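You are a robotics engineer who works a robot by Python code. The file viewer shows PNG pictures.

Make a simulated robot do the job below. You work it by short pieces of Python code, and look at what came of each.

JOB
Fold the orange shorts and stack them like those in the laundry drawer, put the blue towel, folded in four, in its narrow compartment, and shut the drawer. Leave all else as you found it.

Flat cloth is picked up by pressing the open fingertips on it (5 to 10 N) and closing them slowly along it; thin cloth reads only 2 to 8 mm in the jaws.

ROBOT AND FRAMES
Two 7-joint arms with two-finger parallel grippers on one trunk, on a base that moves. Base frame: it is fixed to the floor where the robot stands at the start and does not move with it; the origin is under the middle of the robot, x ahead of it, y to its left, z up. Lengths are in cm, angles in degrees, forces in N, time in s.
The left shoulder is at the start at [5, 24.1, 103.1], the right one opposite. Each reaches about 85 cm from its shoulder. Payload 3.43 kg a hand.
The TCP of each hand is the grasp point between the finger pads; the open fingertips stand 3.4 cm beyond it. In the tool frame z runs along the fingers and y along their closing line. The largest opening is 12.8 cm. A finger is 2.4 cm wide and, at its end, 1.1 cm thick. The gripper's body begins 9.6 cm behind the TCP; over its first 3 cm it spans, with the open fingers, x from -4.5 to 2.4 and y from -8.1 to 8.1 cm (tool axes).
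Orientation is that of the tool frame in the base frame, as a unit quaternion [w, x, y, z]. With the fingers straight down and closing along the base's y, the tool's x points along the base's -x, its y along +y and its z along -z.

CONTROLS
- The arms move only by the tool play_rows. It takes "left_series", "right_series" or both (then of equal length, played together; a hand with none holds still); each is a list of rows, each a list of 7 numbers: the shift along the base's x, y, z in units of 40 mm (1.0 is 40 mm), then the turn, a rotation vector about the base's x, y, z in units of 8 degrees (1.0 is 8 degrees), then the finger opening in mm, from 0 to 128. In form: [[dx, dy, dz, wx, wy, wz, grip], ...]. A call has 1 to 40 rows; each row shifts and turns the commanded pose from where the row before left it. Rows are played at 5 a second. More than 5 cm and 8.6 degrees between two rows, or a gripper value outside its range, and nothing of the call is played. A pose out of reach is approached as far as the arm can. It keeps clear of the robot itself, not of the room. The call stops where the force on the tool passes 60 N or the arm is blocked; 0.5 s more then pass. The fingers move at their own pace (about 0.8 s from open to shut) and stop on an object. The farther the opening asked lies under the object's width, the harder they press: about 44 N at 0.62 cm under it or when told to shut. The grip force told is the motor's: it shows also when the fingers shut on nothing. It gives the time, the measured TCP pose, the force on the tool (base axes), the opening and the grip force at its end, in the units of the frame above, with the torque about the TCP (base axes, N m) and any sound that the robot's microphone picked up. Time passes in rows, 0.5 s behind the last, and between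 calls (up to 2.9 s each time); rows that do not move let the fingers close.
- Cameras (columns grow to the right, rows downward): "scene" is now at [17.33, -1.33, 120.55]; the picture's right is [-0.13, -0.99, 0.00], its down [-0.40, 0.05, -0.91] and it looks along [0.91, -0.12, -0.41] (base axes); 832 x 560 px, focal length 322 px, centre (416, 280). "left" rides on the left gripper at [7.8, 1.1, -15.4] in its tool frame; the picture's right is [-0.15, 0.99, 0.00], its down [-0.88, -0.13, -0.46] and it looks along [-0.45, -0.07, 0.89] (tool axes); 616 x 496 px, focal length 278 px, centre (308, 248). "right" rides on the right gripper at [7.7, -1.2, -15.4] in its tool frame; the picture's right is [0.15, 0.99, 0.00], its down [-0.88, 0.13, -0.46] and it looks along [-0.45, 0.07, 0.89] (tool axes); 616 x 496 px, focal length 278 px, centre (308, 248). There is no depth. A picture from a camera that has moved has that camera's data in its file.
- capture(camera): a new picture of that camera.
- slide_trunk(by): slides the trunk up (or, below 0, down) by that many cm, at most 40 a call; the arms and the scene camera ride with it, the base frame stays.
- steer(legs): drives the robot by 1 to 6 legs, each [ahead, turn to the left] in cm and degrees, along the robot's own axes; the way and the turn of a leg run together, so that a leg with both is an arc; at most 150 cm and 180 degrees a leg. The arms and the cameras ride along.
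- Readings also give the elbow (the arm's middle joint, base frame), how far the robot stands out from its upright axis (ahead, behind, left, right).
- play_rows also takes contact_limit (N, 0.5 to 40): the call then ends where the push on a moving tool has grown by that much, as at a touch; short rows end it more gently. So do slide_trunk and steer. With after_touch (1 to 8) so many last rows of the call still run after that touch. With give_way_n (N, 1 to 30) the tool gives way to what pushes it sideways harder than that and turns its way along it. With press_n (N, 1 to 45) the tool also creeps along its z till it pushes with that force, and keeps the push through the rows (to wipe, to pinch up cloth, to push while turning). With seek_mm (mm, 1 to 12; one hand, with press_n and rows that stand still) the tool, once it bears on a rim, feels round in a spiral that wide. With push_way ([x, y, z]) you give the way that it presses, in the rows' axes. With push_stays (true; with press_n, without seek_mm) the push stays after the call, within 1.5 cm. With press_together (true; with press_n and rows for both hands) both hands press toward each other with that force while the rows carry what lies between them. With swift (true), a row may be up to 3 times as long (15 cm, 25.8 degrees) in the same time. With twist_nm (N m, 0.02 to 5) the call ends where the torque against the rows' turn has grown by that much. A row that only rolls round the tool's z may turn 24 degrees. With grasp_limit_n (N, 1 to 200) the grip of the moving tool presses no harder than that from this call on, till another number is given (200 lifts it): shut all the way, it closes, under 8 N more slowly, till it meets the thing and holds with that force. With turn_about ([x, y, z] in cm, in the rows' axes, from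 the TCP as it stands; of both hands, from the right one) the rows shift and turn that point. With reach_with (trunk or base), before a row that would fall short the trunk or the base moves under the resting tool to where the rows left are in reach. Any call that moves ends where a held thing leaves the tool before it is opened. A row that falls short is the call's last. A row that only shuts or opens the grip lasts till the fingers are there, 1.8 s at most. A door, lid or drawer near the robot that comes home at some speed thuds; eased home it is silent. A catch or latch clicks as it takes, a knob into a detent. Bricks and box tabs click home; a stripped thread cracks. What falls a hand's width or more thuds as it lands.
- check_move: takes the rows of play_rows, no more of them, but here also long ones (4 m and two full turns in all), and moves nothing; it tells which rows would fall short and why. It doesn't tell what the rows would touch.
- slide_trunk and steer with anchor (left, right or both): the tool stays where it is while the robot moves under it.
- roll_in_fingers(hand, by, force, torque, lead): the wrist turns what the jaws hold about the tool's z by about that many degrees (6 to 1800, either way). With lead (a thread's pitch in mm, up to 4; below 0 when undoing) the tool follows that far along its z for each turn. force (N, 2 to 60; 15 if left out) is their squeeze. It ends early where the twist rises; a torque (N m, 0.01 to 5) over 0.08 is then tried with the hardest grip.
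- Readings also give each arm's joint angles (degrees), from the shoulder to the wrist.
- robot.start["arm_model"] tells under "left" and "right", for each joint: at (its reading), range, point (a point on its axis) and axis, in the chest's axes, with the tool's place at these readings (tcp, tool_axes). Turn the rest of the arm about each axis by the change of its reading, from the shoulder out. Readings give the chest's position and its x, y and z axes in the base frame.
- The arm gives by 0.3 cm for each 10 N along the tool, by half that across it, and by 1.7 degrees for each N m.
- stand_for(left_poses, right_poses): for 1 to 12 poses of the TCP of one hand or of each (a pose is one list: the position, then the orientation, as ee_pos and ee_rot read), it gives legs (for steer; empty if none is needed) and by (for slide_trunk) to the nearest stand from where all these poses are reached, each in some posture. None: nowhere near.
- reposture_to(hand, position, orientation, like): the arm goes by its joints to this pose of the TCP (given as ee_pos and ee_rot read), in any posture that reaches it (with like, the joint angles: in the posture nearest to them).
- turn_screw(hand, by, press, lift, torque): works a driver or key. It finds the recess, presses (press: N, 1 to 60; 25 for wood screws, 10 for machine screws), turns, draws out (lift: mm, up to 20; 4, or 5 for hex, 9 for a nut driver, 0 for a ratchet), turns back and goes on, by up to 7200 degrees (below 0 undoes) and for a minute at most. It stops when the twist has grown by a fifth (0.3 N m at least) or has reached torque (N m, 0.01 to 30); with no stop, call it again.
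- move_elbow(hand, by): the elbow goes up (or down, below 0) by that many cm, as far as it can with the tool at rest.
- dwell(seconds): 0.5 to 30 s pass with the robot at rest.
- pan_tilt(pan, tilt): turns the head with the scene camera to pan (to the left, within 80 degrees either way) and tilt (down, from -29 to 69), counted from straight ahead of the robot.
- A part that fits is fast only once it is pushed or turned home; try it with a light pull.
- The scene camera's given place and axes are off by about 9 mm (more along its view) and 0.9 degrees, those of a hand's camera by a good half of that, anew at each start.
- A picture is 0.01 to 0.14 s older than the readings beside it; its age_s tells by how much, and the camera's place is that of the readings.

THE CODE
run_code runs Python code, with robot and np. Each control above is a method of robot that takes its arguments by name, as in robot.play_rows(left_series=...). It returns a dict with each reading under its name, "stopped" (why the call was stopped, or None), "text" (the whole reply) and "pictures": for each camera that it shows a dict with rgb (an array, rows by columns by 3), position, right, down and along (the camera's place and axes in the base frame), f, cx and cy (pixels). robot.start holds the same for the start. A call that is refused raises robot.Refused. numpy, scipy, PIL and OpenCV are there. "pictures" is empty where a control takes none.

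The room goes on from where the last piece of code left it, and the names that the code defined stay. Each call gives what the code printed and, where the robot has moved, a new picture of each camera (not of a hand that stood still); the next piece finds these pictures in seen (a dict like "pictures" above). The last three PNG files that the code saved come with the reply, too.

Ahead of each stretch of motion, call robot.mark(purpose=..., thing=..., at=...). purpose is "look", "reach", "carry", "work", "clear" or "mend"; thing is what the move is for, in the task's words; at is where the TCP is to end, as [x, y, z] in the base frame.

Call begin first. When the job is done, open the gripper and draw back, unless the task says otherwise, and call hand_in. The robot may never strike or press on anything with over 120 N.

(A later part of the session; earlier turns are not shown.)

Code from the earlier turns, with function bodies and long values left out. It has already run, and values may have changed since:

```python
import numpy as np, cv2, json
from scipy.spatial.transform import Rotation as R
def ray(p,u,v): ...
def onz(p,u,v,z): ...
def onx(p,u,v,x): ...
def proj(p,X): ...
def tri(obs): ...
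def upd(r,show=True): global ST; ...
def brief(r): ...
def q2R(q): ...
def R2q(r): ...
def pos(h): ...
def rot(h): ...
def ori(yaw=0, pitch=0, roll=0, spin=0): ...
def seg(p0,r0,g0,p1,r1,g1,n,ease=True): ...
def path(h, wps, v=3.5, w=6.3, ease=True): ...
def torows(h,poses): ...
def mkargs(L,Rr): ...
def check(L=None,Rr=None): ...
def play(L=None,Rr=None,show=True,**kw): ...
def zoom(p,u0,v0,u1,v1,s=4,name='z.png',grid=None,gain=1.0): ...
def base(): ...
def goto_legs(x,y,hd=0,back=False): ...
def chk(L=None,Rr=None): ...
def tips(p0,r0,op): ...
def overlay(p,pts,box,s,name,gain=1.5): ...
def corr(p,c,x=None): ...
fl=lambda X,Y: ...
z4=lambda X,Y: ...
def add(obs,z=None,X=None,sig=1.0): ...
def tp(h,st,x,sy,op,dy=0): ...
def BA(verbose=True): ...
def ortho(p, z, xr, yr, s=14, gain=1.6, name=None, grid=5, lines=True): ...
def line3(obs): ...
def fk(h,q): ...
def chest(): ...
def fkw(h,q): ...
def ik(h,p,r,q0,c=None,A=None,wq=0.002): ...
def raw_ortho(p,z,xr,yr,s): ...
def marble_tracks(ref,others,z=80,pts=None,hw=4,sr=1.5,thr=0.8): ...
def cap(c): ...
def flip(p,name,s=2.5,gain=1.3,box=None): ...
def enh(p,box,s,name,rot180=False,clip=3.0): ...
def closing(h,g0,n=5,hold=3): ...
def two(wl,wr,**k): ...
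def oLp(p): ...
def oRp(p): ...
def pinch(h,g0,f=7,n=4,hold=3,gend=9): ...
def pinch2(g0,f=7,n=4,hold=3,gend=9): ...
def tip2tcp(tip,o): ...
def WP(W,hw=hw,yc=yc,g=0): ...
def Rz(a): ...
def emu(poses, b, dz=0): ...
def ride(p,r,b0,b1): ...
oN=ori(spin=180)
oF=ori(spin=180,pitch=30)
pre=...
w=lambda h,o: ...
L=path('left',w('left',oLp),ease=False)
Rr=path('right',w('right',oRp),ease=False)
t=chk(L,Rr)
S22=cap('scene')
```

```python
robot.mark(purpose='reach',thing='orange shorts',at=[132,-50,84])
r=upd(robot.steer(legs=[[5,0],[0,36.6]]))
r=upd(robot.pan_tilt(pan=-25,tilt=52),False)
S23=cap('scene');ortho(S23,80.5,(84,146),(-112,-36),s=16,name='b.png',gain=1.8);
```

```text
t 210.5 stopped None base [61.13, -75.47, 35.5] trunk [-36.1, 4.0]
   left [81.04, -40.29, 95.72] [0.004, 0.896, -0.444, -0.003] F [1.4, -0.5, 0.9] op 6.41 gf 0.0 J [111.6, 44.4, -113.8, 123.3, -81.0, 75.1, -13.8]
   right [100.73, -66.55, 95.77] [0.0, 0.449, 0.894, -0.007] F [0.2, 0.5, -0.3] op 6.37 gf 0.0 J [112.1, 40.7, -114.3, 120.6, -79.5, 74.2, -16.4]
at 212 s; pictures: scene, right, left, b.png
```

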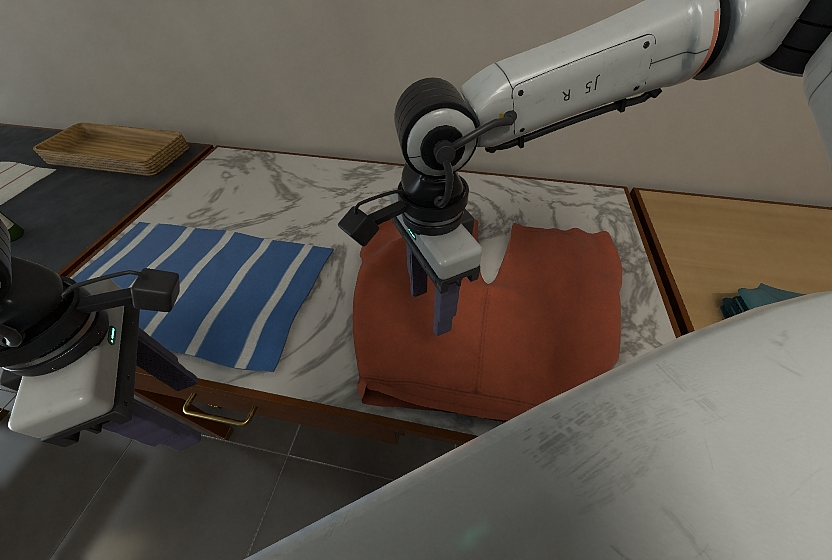

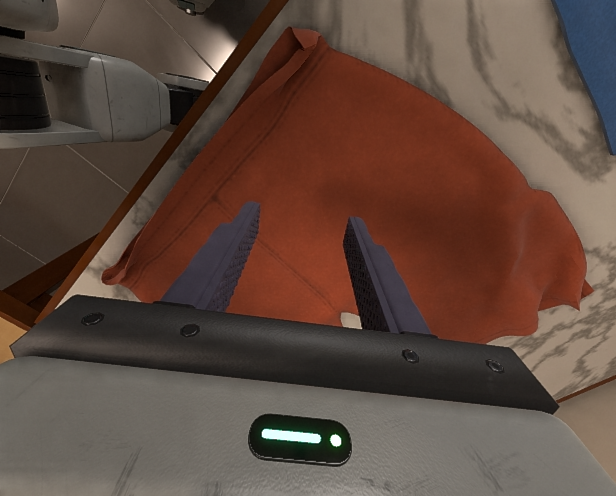

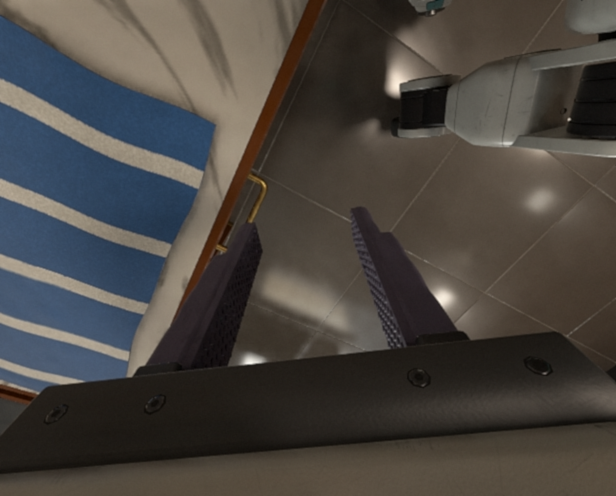

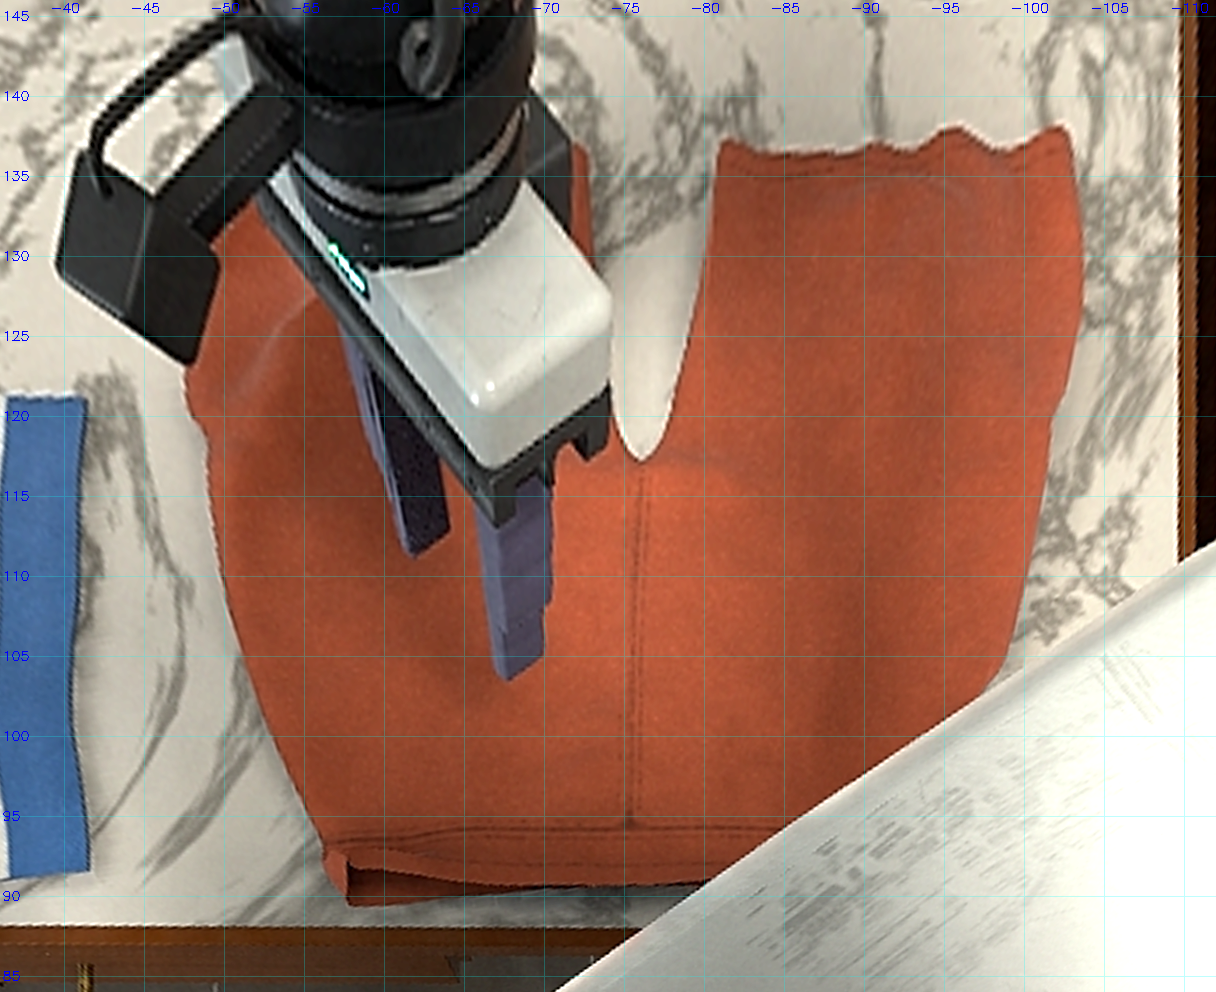

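```python
gN=np.array([93.0,-57.9,84.2]);gF=tip2tcp([134.0,-50.2,81.5],oF)
def spin_to(h,p1,o1,g,d,n):
    # turn by d degrees about the vertical on the way (chosen way round)
    mid=((pos(h)+p1)/2,None)
    om=Rz(d/2)*rot(h);rv=(o1*(Rz(d)*rot(h)).inv()).as_rotvec();om=R.from_rotvec(rv/2)*om
    return [(mid[0],om,g,n//2),(p1,o1,g,n-n//2)]
L=path('left',spin_to('left',gN+[0,0,7],oN,62,53,18),ease=False);Rr=path('right',spin_to('right',gF+[-1,0,7],oF,62,-127,18),ease=False)
t=chk(L,Rr);print(t)
if t.startswith('every'):
    robot.mark(purpose='reach',thing='orange shorts',at=list(gF))
    play(L,Rr)
L24=cap('left');R24=cap('right')
overlay(L24,tips(gN-[0,0,.5],oN,6.2),(150,60,470,320),4,'a.png',1.3);overlay(R24,tips(gF-[0,0,.5],oF,6.2),(150,60,470,320),4,'b.png',1.3)
```

```text
every row is in reach
t 216.1 stopped None base [61.13, -75.47, 35.5] trunk [-36.1, 4.0]
   left [93.12, -57.95, 91.21] [-0.001, 1.0, 0.0, -0.002] F [-1.0, -1.2, 1.3] op 6.11 gf 0.0 J [103.0, 2.8, -110.5, 99.6, -79.6, 68.9, 57.0]
   right [131.4, -50.15, 91.5] [0.002, 0.966, 0.0, 0.258] F [-0.1, 0.9, -2.7] op 6.37 gf 0.0 J [92.4, 6.7, -118.8, 40.0, -96.2, 63.9, 76.0]
   extra: ["left joints allow a turn about the tool's z of: [230.0, -130.0]", "right joints allow a turn about the tool's z of: [90.0, -240.0]"]
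at 216 s; pictures: scene, right, left, a.png, b.png
```

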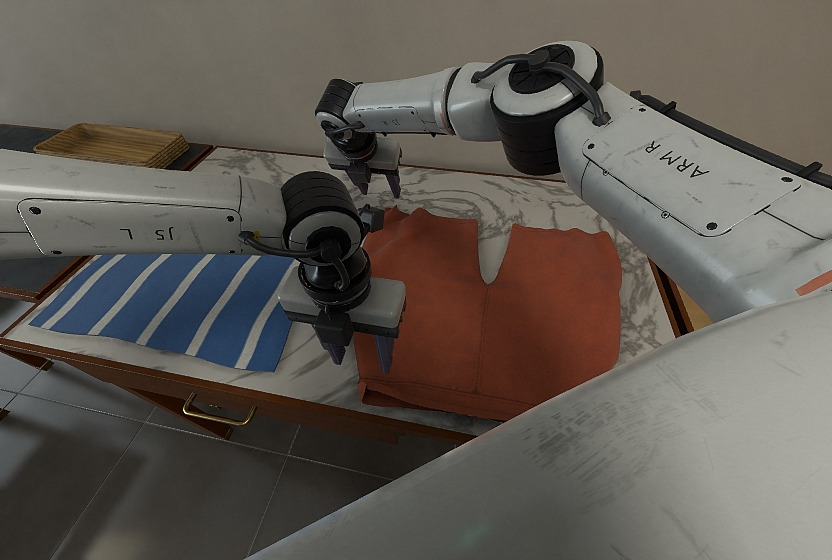

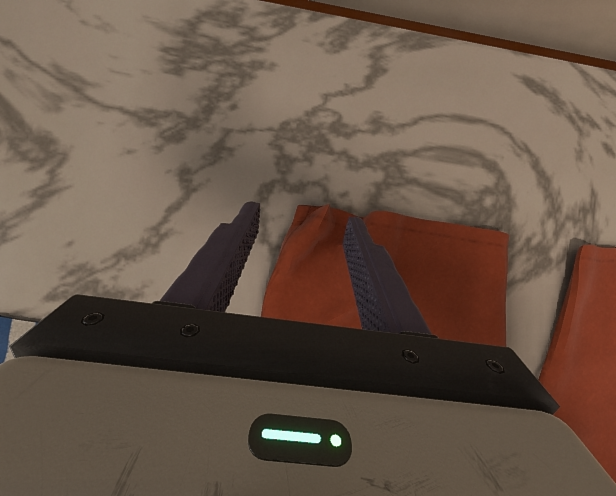

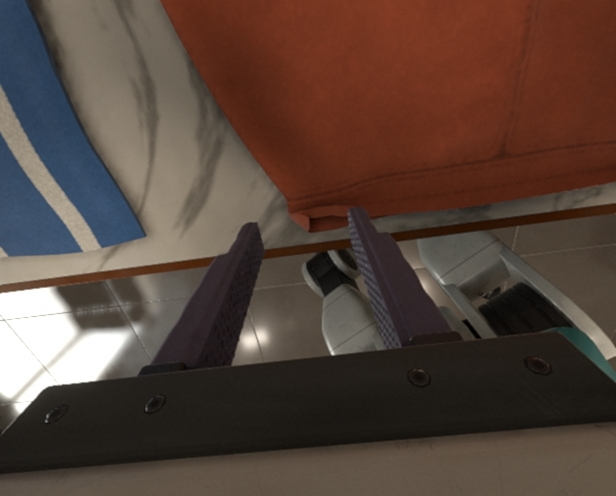

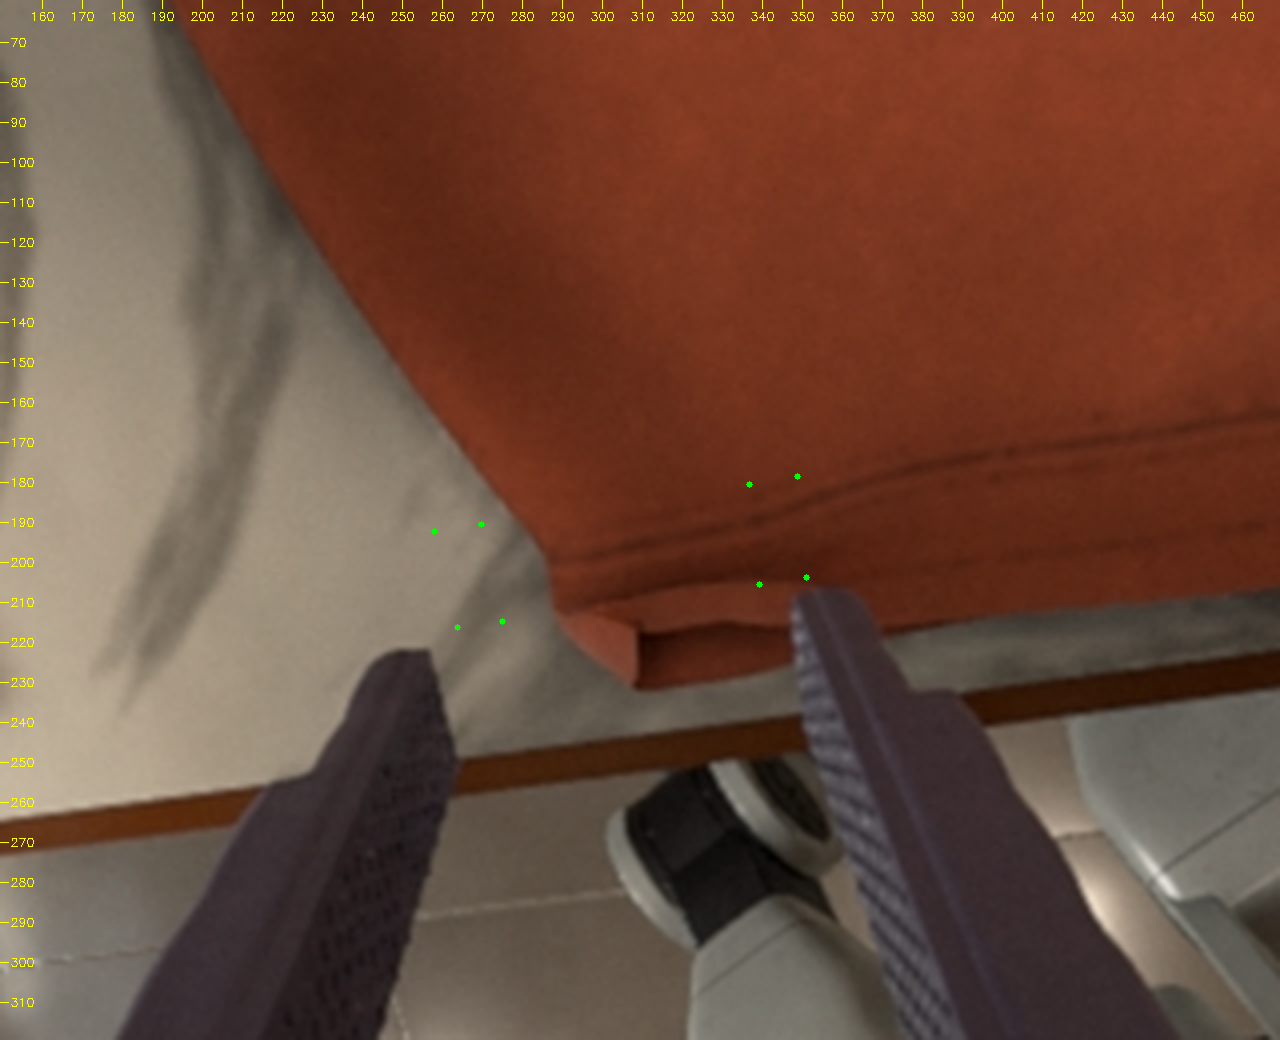

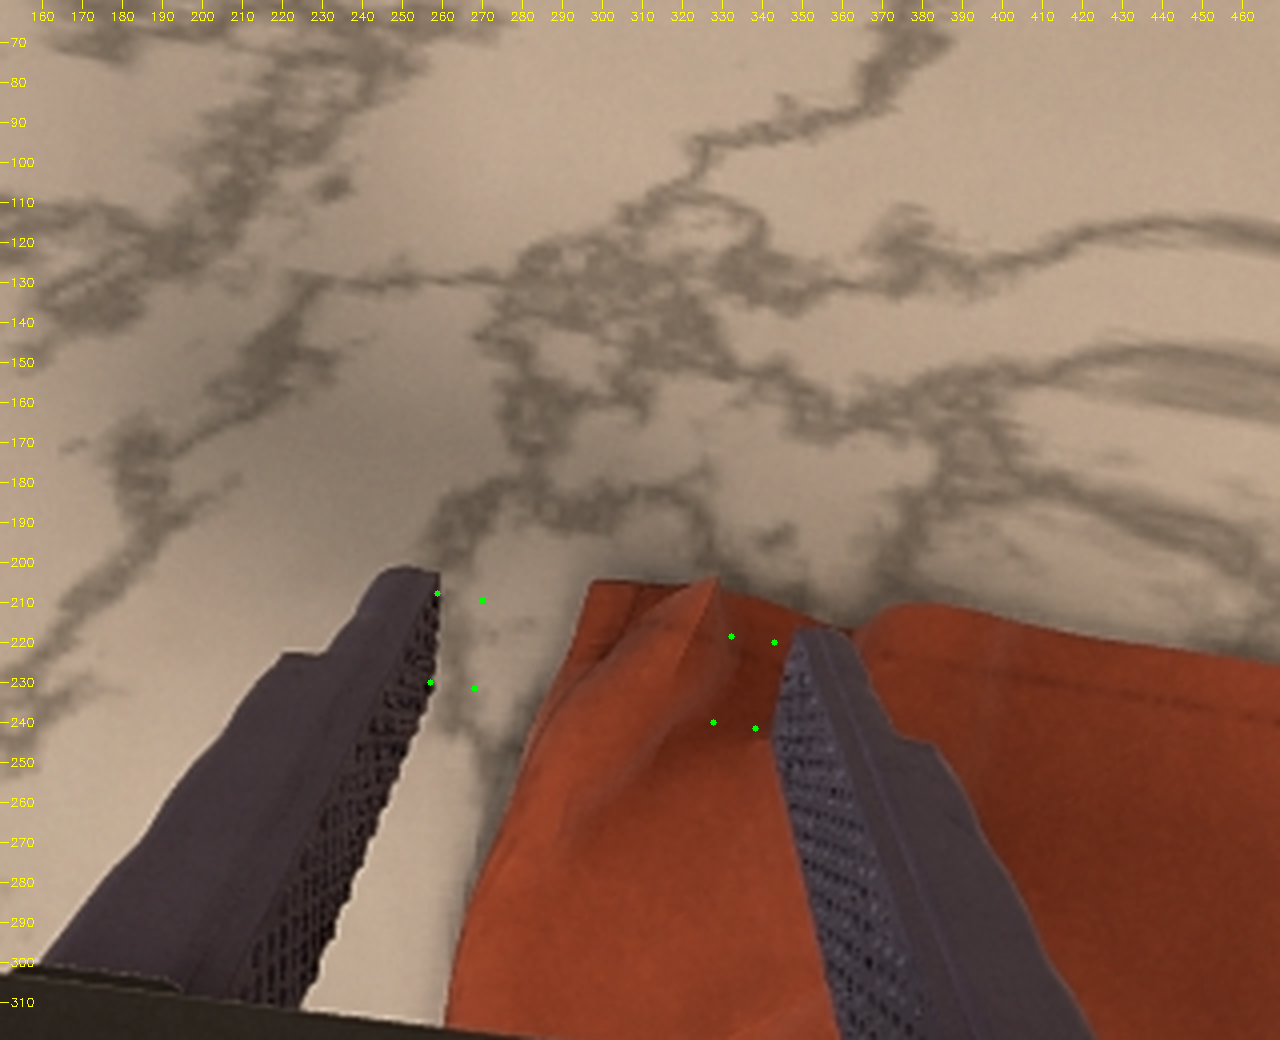

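```python
gN=np.array([93.6,-57.9,84.3]);gF=tip2tcp([134.2,-50.3,81.6],oF)
L=path('left',[(gN,oN,62,4)]);Rr=path('right',[(gF,oF,62,4)]);t=chk(L,Rr);print(t)
def pinch(h,g0,f=7,n=4,hold=3,gend=9,**k):
    p,r=pos(h),rot(h)
    ps=[(p,r,g0)]*hold+[(p,r,g0+(gend-g0)*(i+1)/n) for i in range(n)]
    res=play(ps,None,press_n=f,**k) if h=='left' else play(None,ps,press_n=f,**k)
    ps=[(pos(h),rot(h),0)]
    return play(ps,None) if h=='left' else play(None,ps)
if t.startswith('every'):
    play(L,Rr)
    robot.mark(purpose='work',thing='orange shorts',at=list(gF))
    def ps(h,g0=62,n=4,hold=3,gend=9):
        p,r=pos(h),rot(h);return [(p,r,g0)]*hold+[(p,r,g0+(gend-g0)*(i+1)/n) for i in range(n)]
    play(ps('left'),ps('right'),press_n=7,push_way=[0,0,-1])
    play([(pos('left'),rot('left'),0)],[(pos('right'),rot('right'),0)])
L25=cap('left');R25=cap('right')
zoom(L25,190,90,430,320,4,name='a.png',gain=1.5);zoom(R25,190,90,430,320,4,name='b.png',gain=1.5)
```

```text
every row is in reach
t 217.3 stopped None base [61.13, -75.47, 35.5] trunk [-36.1, 4.0]
   left [93.62, -57.87, 84.37] [-0.002, 1.0, 0.0, 0.002] F [2.9, -0.9, 0.6] op 6.11 gf 0.0 J [95.8, 0.1, -116.4, 95.5, -86.6, 63.3, 57.8]
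   right [132.41, -50.33, 84.52] [-0.003, 0.965, -0.001, 0.261] F [-0.5, -0.2, -1.9] op 6.37 gf 0.2 J [82.4, 1.7, -118.7, 26.0, -96.9, 57.2, 71.4]
   extra: ["left joints allow a turn about the tool's z of: [230.0, -110.0]", "right joints allow a turn about the tool's z of: [100.0, -240.0]"]
t 225.0 stopped stopped in row 7 (right hand): the held thing left the tool; the commanded pose is now the measured one base [61.13, -75.47, 35.5] trunk [-36.2, 3.9]
   left [93.7, -58.08, 83.92] [0.005, 1.0, -0.001, 0.003] F [3.3, -1.5, 3.7] op 0.63 gf 32.5 J [95.0, 0.2, -116.4, 95.0, -86.8, 62.8, 57.2]
   right [132.59, -50.21, 83.78] [0.0, 0.965, -0.002, 0.262] F [-1.1, 0.0, 0.0] op 0.82 gf 2.9 J [79.9, -1.5, -117.9, 18.6, -96.1, 56.9, 67.6]
   extra: ["left joints allow a turn about the tool's z of: [230.0, -120.0]", "right joints allow a turn about the tool's z of: [100.0, -240.0]", 'stopped in row 7 (right hand): the held thing left the tool; the commanded pose is now the measured one']
t 230.5 stopped None base [61.13, -75.47, 35.5] trunk [-36.2, 3.9]
   left [93.68, -58.09, 83.91] [0.003, 1.0, -0.001, 0.003] F [2.5, -1.3, 3.9] op 0.66 gf 24.0 J [95.0, 0.0, -116.4, 95.0, -87.0, 62.8, 57.4]
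   right [132.59, -50.24, 83.76] [0.001, 0.965, -0.003, 0.262] F [-1.4, -0.7, 1.8] op 0.37 gf 31.7 J [79.9, -1.5, -117.9, 18.6, -96.2, 56.8, 67.8]
   extra: ["left joints allow a turn about the tool's z of: [230.0, -120.0]", "right joints allow a turn about the tool's z of: [100.0, -240.0]"]
at 231 s; pictures: scene, right, left, a.png, b.png
```

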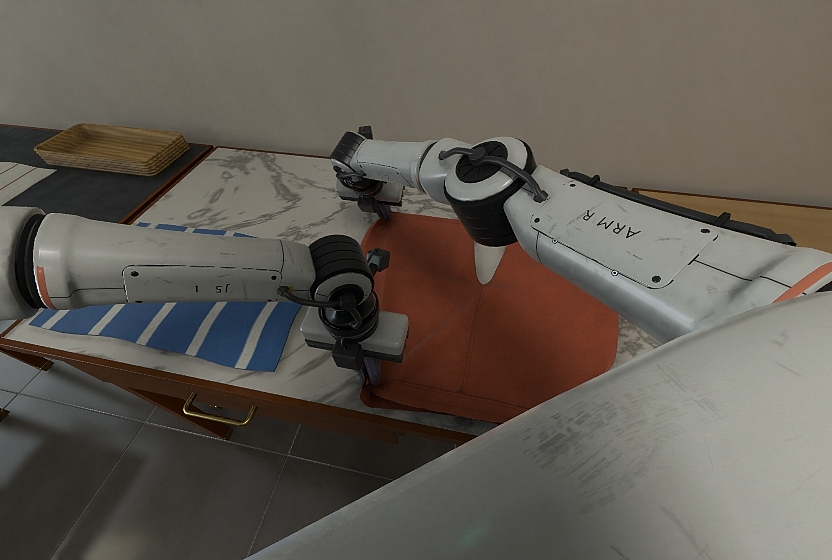

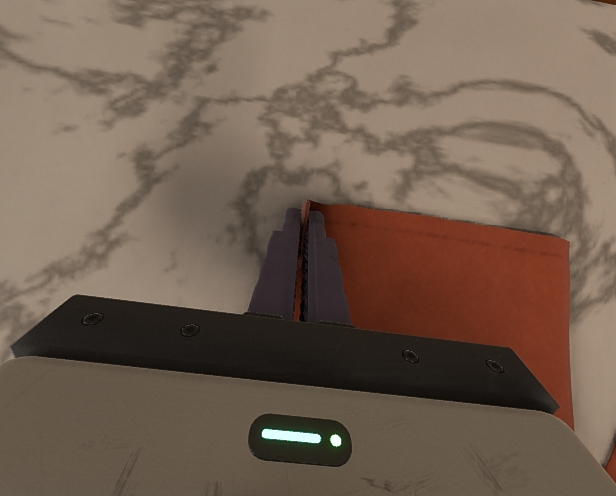

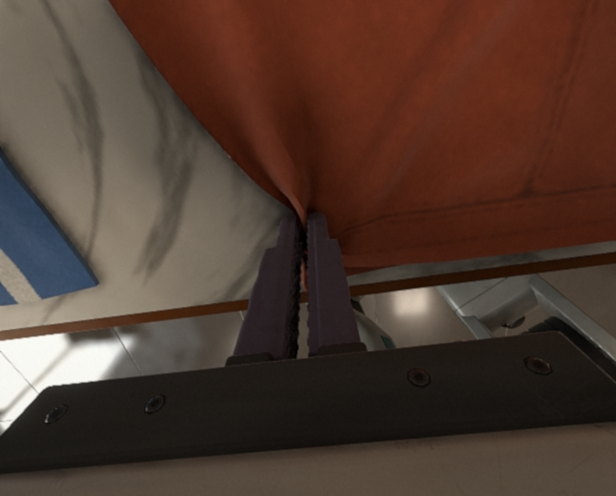

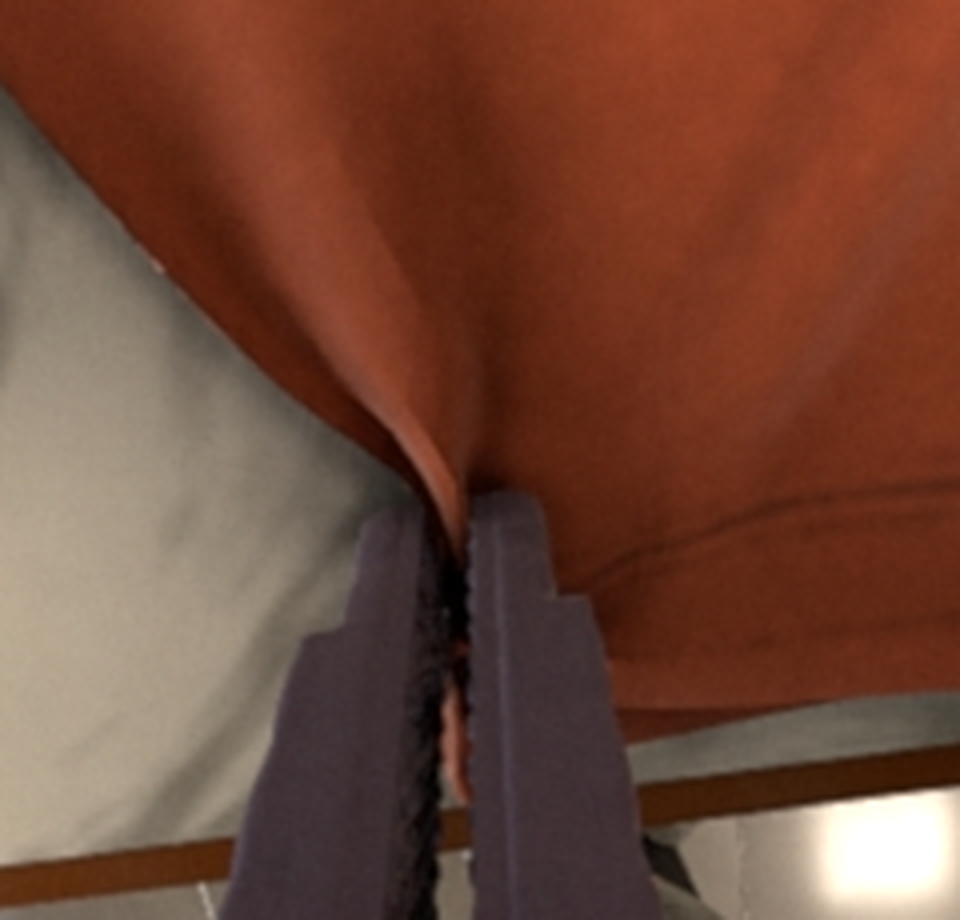

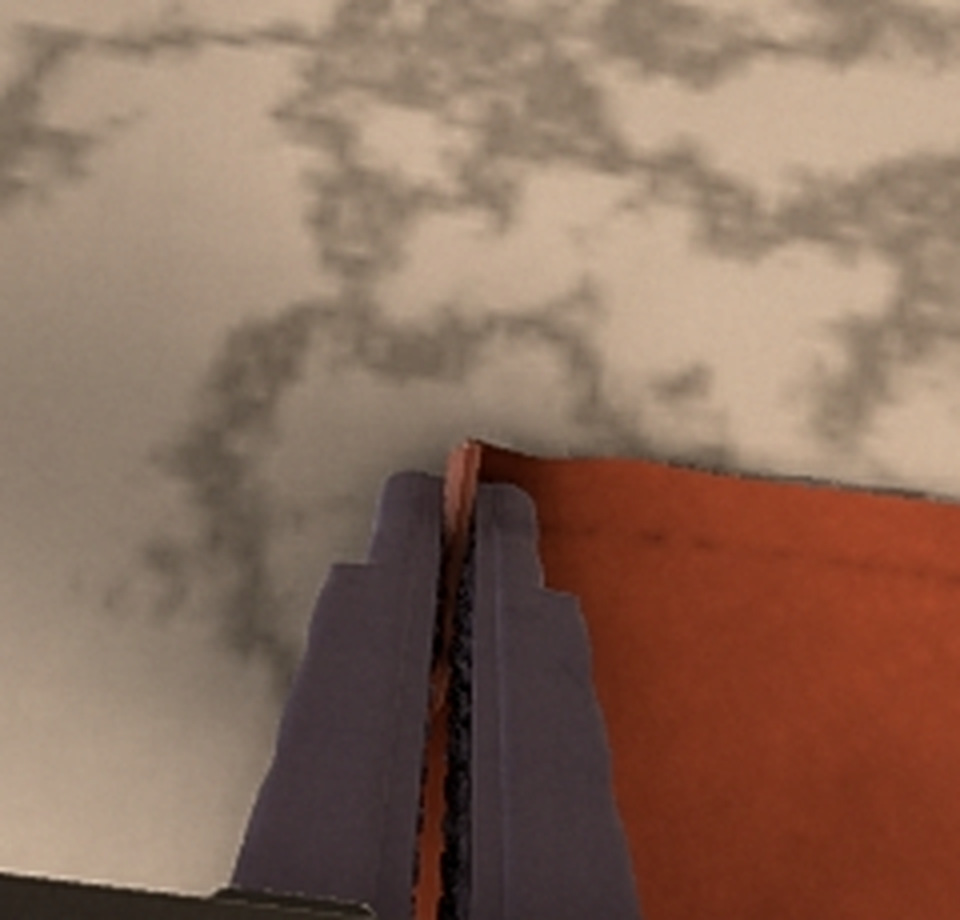

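```python
S25=cap('scene');ortho(S25,80.5,(84,146),(-112,-36),s=16,name='b.png',gain=1.8)
print('waist centre',onz(S25,462,392,80.4),'crotch',onz(S25,484,284,80.4))
oF2=ori(spin=180,pitch=40)
midN=tip2tcp([93.8,-71,92.5],oN);midF=tip2tcp([133.8,-77,101.5],oF2)
L=path('left',[(tip2tcp([93.7,-61,87],oN),oN,0,4),(midN,oN,0,6)],ease=False)
Rr=path('right',[(tip2tcp([134.1,-56,92],ori(spin=180,pitch=33)),ori(spin=180,pitch=33),0,4),(midF,oF2,0,6)],ease=False)
print(chk(L,Rr))
for hdE in (-3,-8):
    bE=(61.1,-75.5,hdE)
    LE=emu([(midN,oN,0),(tip2tcp([93.7,-88.5,82.5],oN),oN,0),(tip2tcp([93.7,-92,88],oN),oN,40)],bE);RE=emu([(midF,oF2,0),(tip2tcp([134,-100,82.5],oF2),oF2,0),(tip2tcp([134,-104,88],oF2),oF2,40)],bE)
    print(hdE,chk(L+LE,Rr+RE)[:400])
```

```text
waist centre [ 94.09 -73.22  80.4 ] crotch [117.13 -75.4   80.4 ]
every row is in reach
-3 every row is in reach
-8 every row is in reach
at 231 s; pictures: scene, b.png
```

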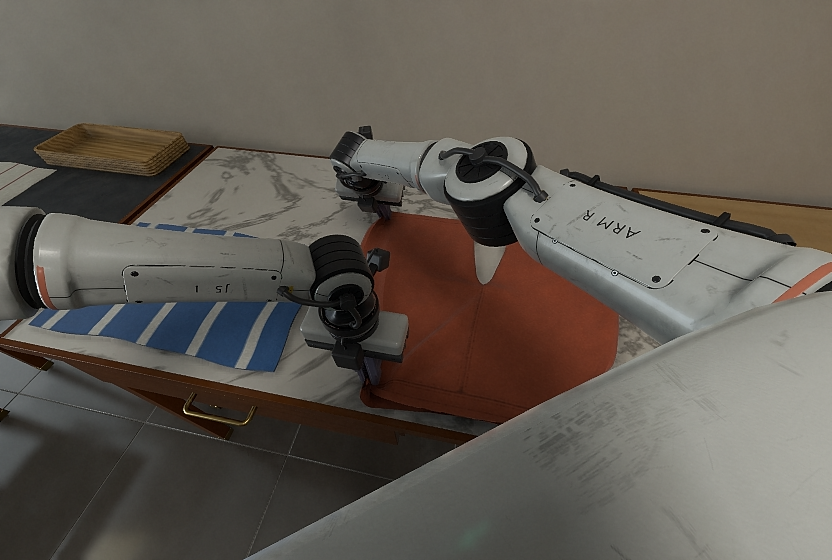

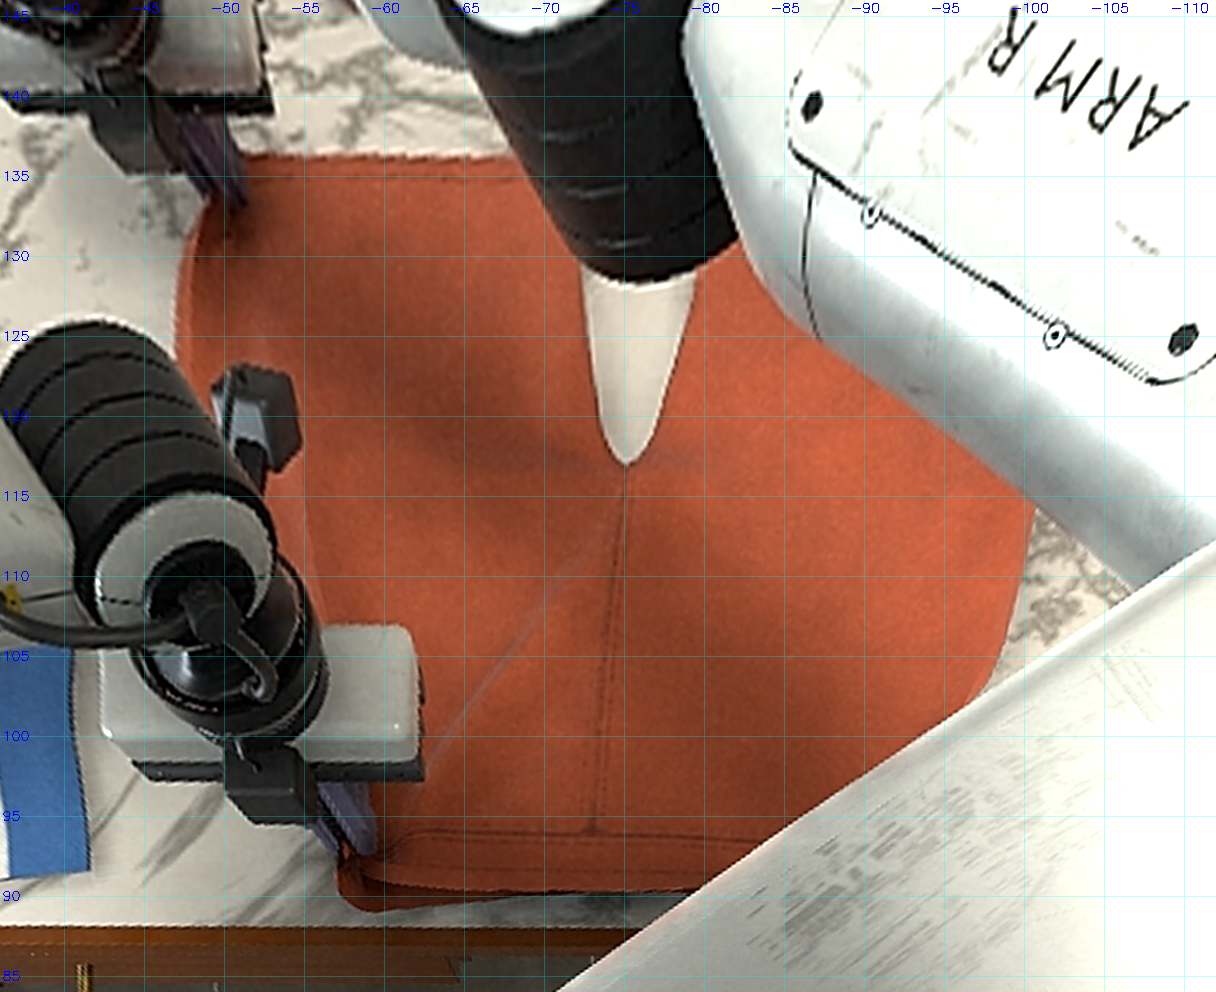

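```python
robot.mark(purpose='work',thing='orange shorts',at=list(midF))
r=play(L,Rr)
if not r['stopped']:
    r=upd(robot.steer(legs=[[0,-39]],anchor='both'))
    r=upd(robot.pan_tilt(pan=-5,tilt=52),False)
S26=cap('scene');ortho(S26,80.5,(84,146),(-112,-36),s=16,name='b.png',gain=1.8);
```

```text
t 233.6 stopped None base [61.13, -75.47, 35.5] trunk [-36.2, 3.9]
   left [93.83, -70.93, 95.76] [-0.001, 1.0, -0.001, -0.001] F [0.9, -1.7, -0.7] op 0.64 gf 23.5 J [105.4, -16.2, -100.9, 89.1, -74.4, 75.6, 66.2]
   right [131.6, -77.0, 103.93] [-0.002, 0.941, 0.001, 0.34] F [-2.4, 1.0, -3.2] op 0.37 gf 31.7 J [119.5, 61.6, -121.6, 105.1, -118.0, 73.4, 83.3]
   extra: ["left joints allow a turn about the tool's z of: [240.0, -30.0]", "right joints allow a turn about the tool's z of: [90.0, -260.0]"]
t 240.1 stopped None base [61.21, -75.51, -2.2] trunk [-36.2, 3.9]
   left [93.72, -70.23, 95.74] [0.001, 1.0, 0.01, -0.003] F [1.6, -0.6, 0.7] op 0.64 gf 23.6 J [112.4, 23.5, -111.2, 123.1, -78.1, 69.3, 96.8]
   right [131.65, -75.41, 103.94] [-0.004, 0.941, 0.012, 0.339] F [-2.3, -1.5, -1.6] op 0.37 gf 31.4 J [101.3, -3.1, -106.6, 51.3, -103.6, 59.7, 58.8]
at 242 s; pictures: scene, right, left, b.png
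```

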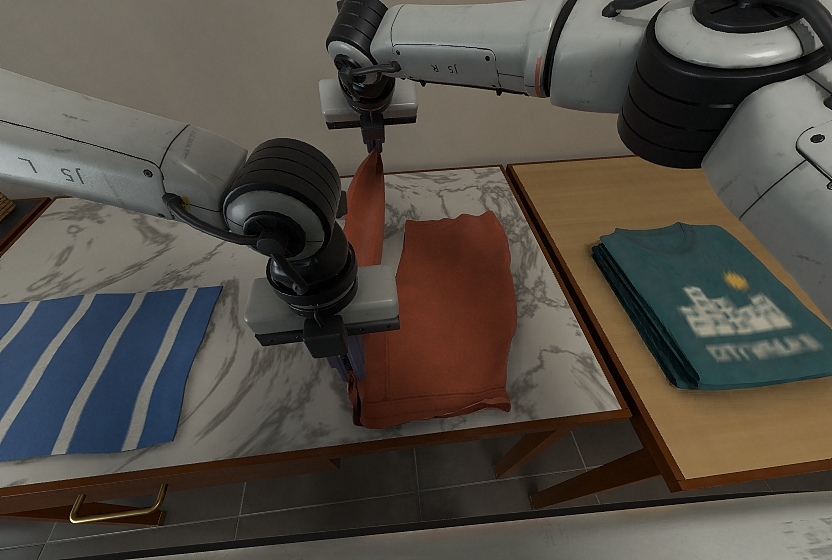

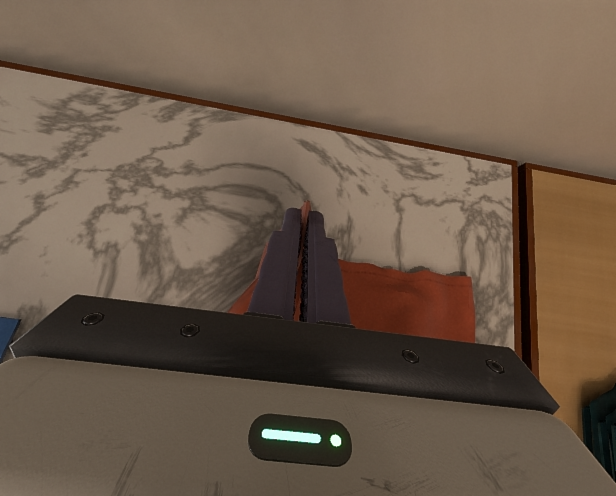

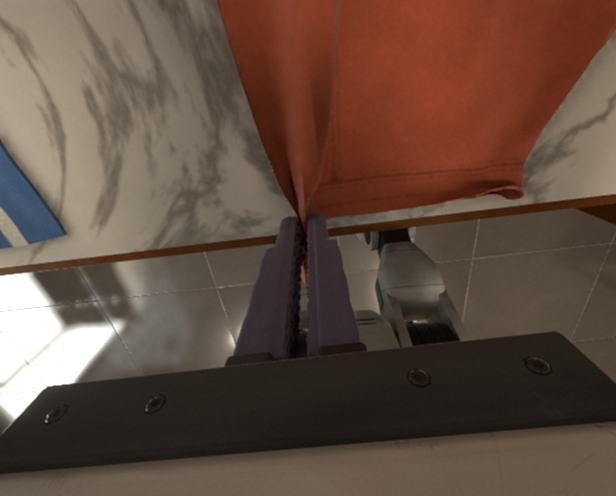

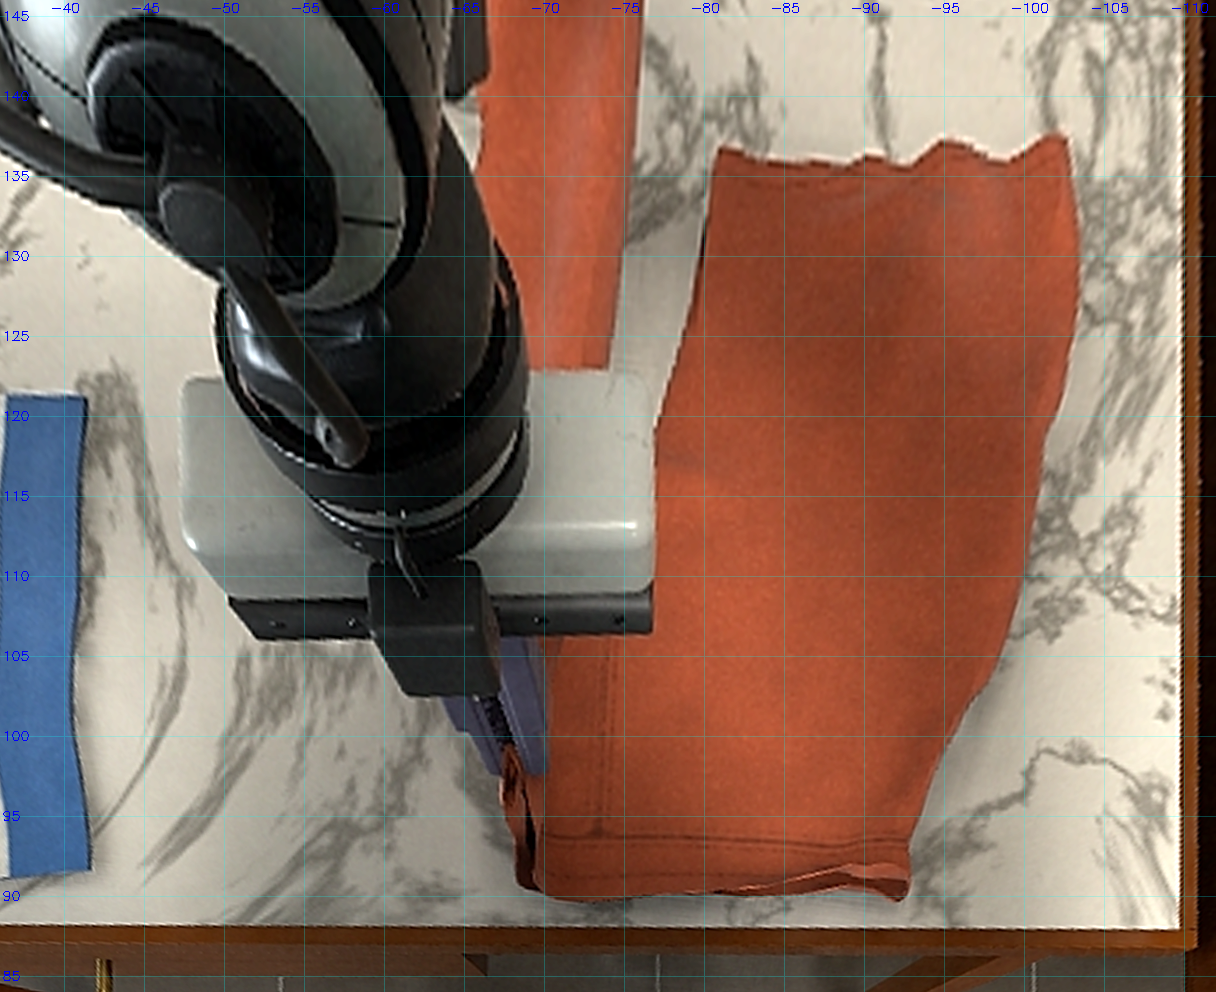

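```python
oFe=ori(spin=180,pitch=34)
L=path('left',[(tip2tcp([93.6,-79,90.5],oN),oN,0,4),(tip2tcp([93.5,-85.5,86],oN),oN,0,4),(tip2tcp([93.5,-88.0,83],oN),oN,0,3)],ease=False)
Rr=path('right',[(tip2tcp([133.8,-88,97],oF2),oF2,0,4),(tip2tcp([133.8,-96,89],oFe),oFe,0,4),(tip2tcp([133.8,-98.8,83.5],oFe),oFe,0,3)],ease=False)
t=chk(L,Rr);print(t)
if t.startswith('every'):
    robot.mark(purpose='work',thing='orange shorts',at=list(Rr[-1][0]))
    play(L,Rr)
S27=cap('scene');L27=cap('left');R27=cap('right')
ortho(S27,81,(84,146),(-112,-56),s=16,name='a.png',gain=1.8)
zoom(L27,100,0,500,330,3,name='b.png',gain=1.5);zoom(R27,100,100,500,330,3,name='c.png',gain=1.5)
```

```text
every row is in reach
t 244.7 stopped None base [61.21, -75.51, -2.2] trunk [-36.2, 3.9]
   left [93.48, -87.97, 86.44] [0.0, 1.0, 0.0, -0.002] F [2.5, -1.5, -1.2] op 0.64 gf 22.9 J [97.2, -11.4, -112.9, 90.2, -82.1, 65.8, 100.6]
   right [131.85, -98.8, 86.32] [-0.001, 0.957, 0.0, 0.292] F [-1.0, 0.0, -0.7] op 0.37 gf 31.7 J [87.2, 24.0, -113.2, 59.2, -105.4, 41.0, 47.2]
   extra: ["left joints allow a turn about the tool's z of: [270.0, -70.0]", "right joints allow a turn about the tool's z of: [130.0, -220.0]"]
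at 245 s; pictures: scene, right, left, a.png, b.png, c.png
```

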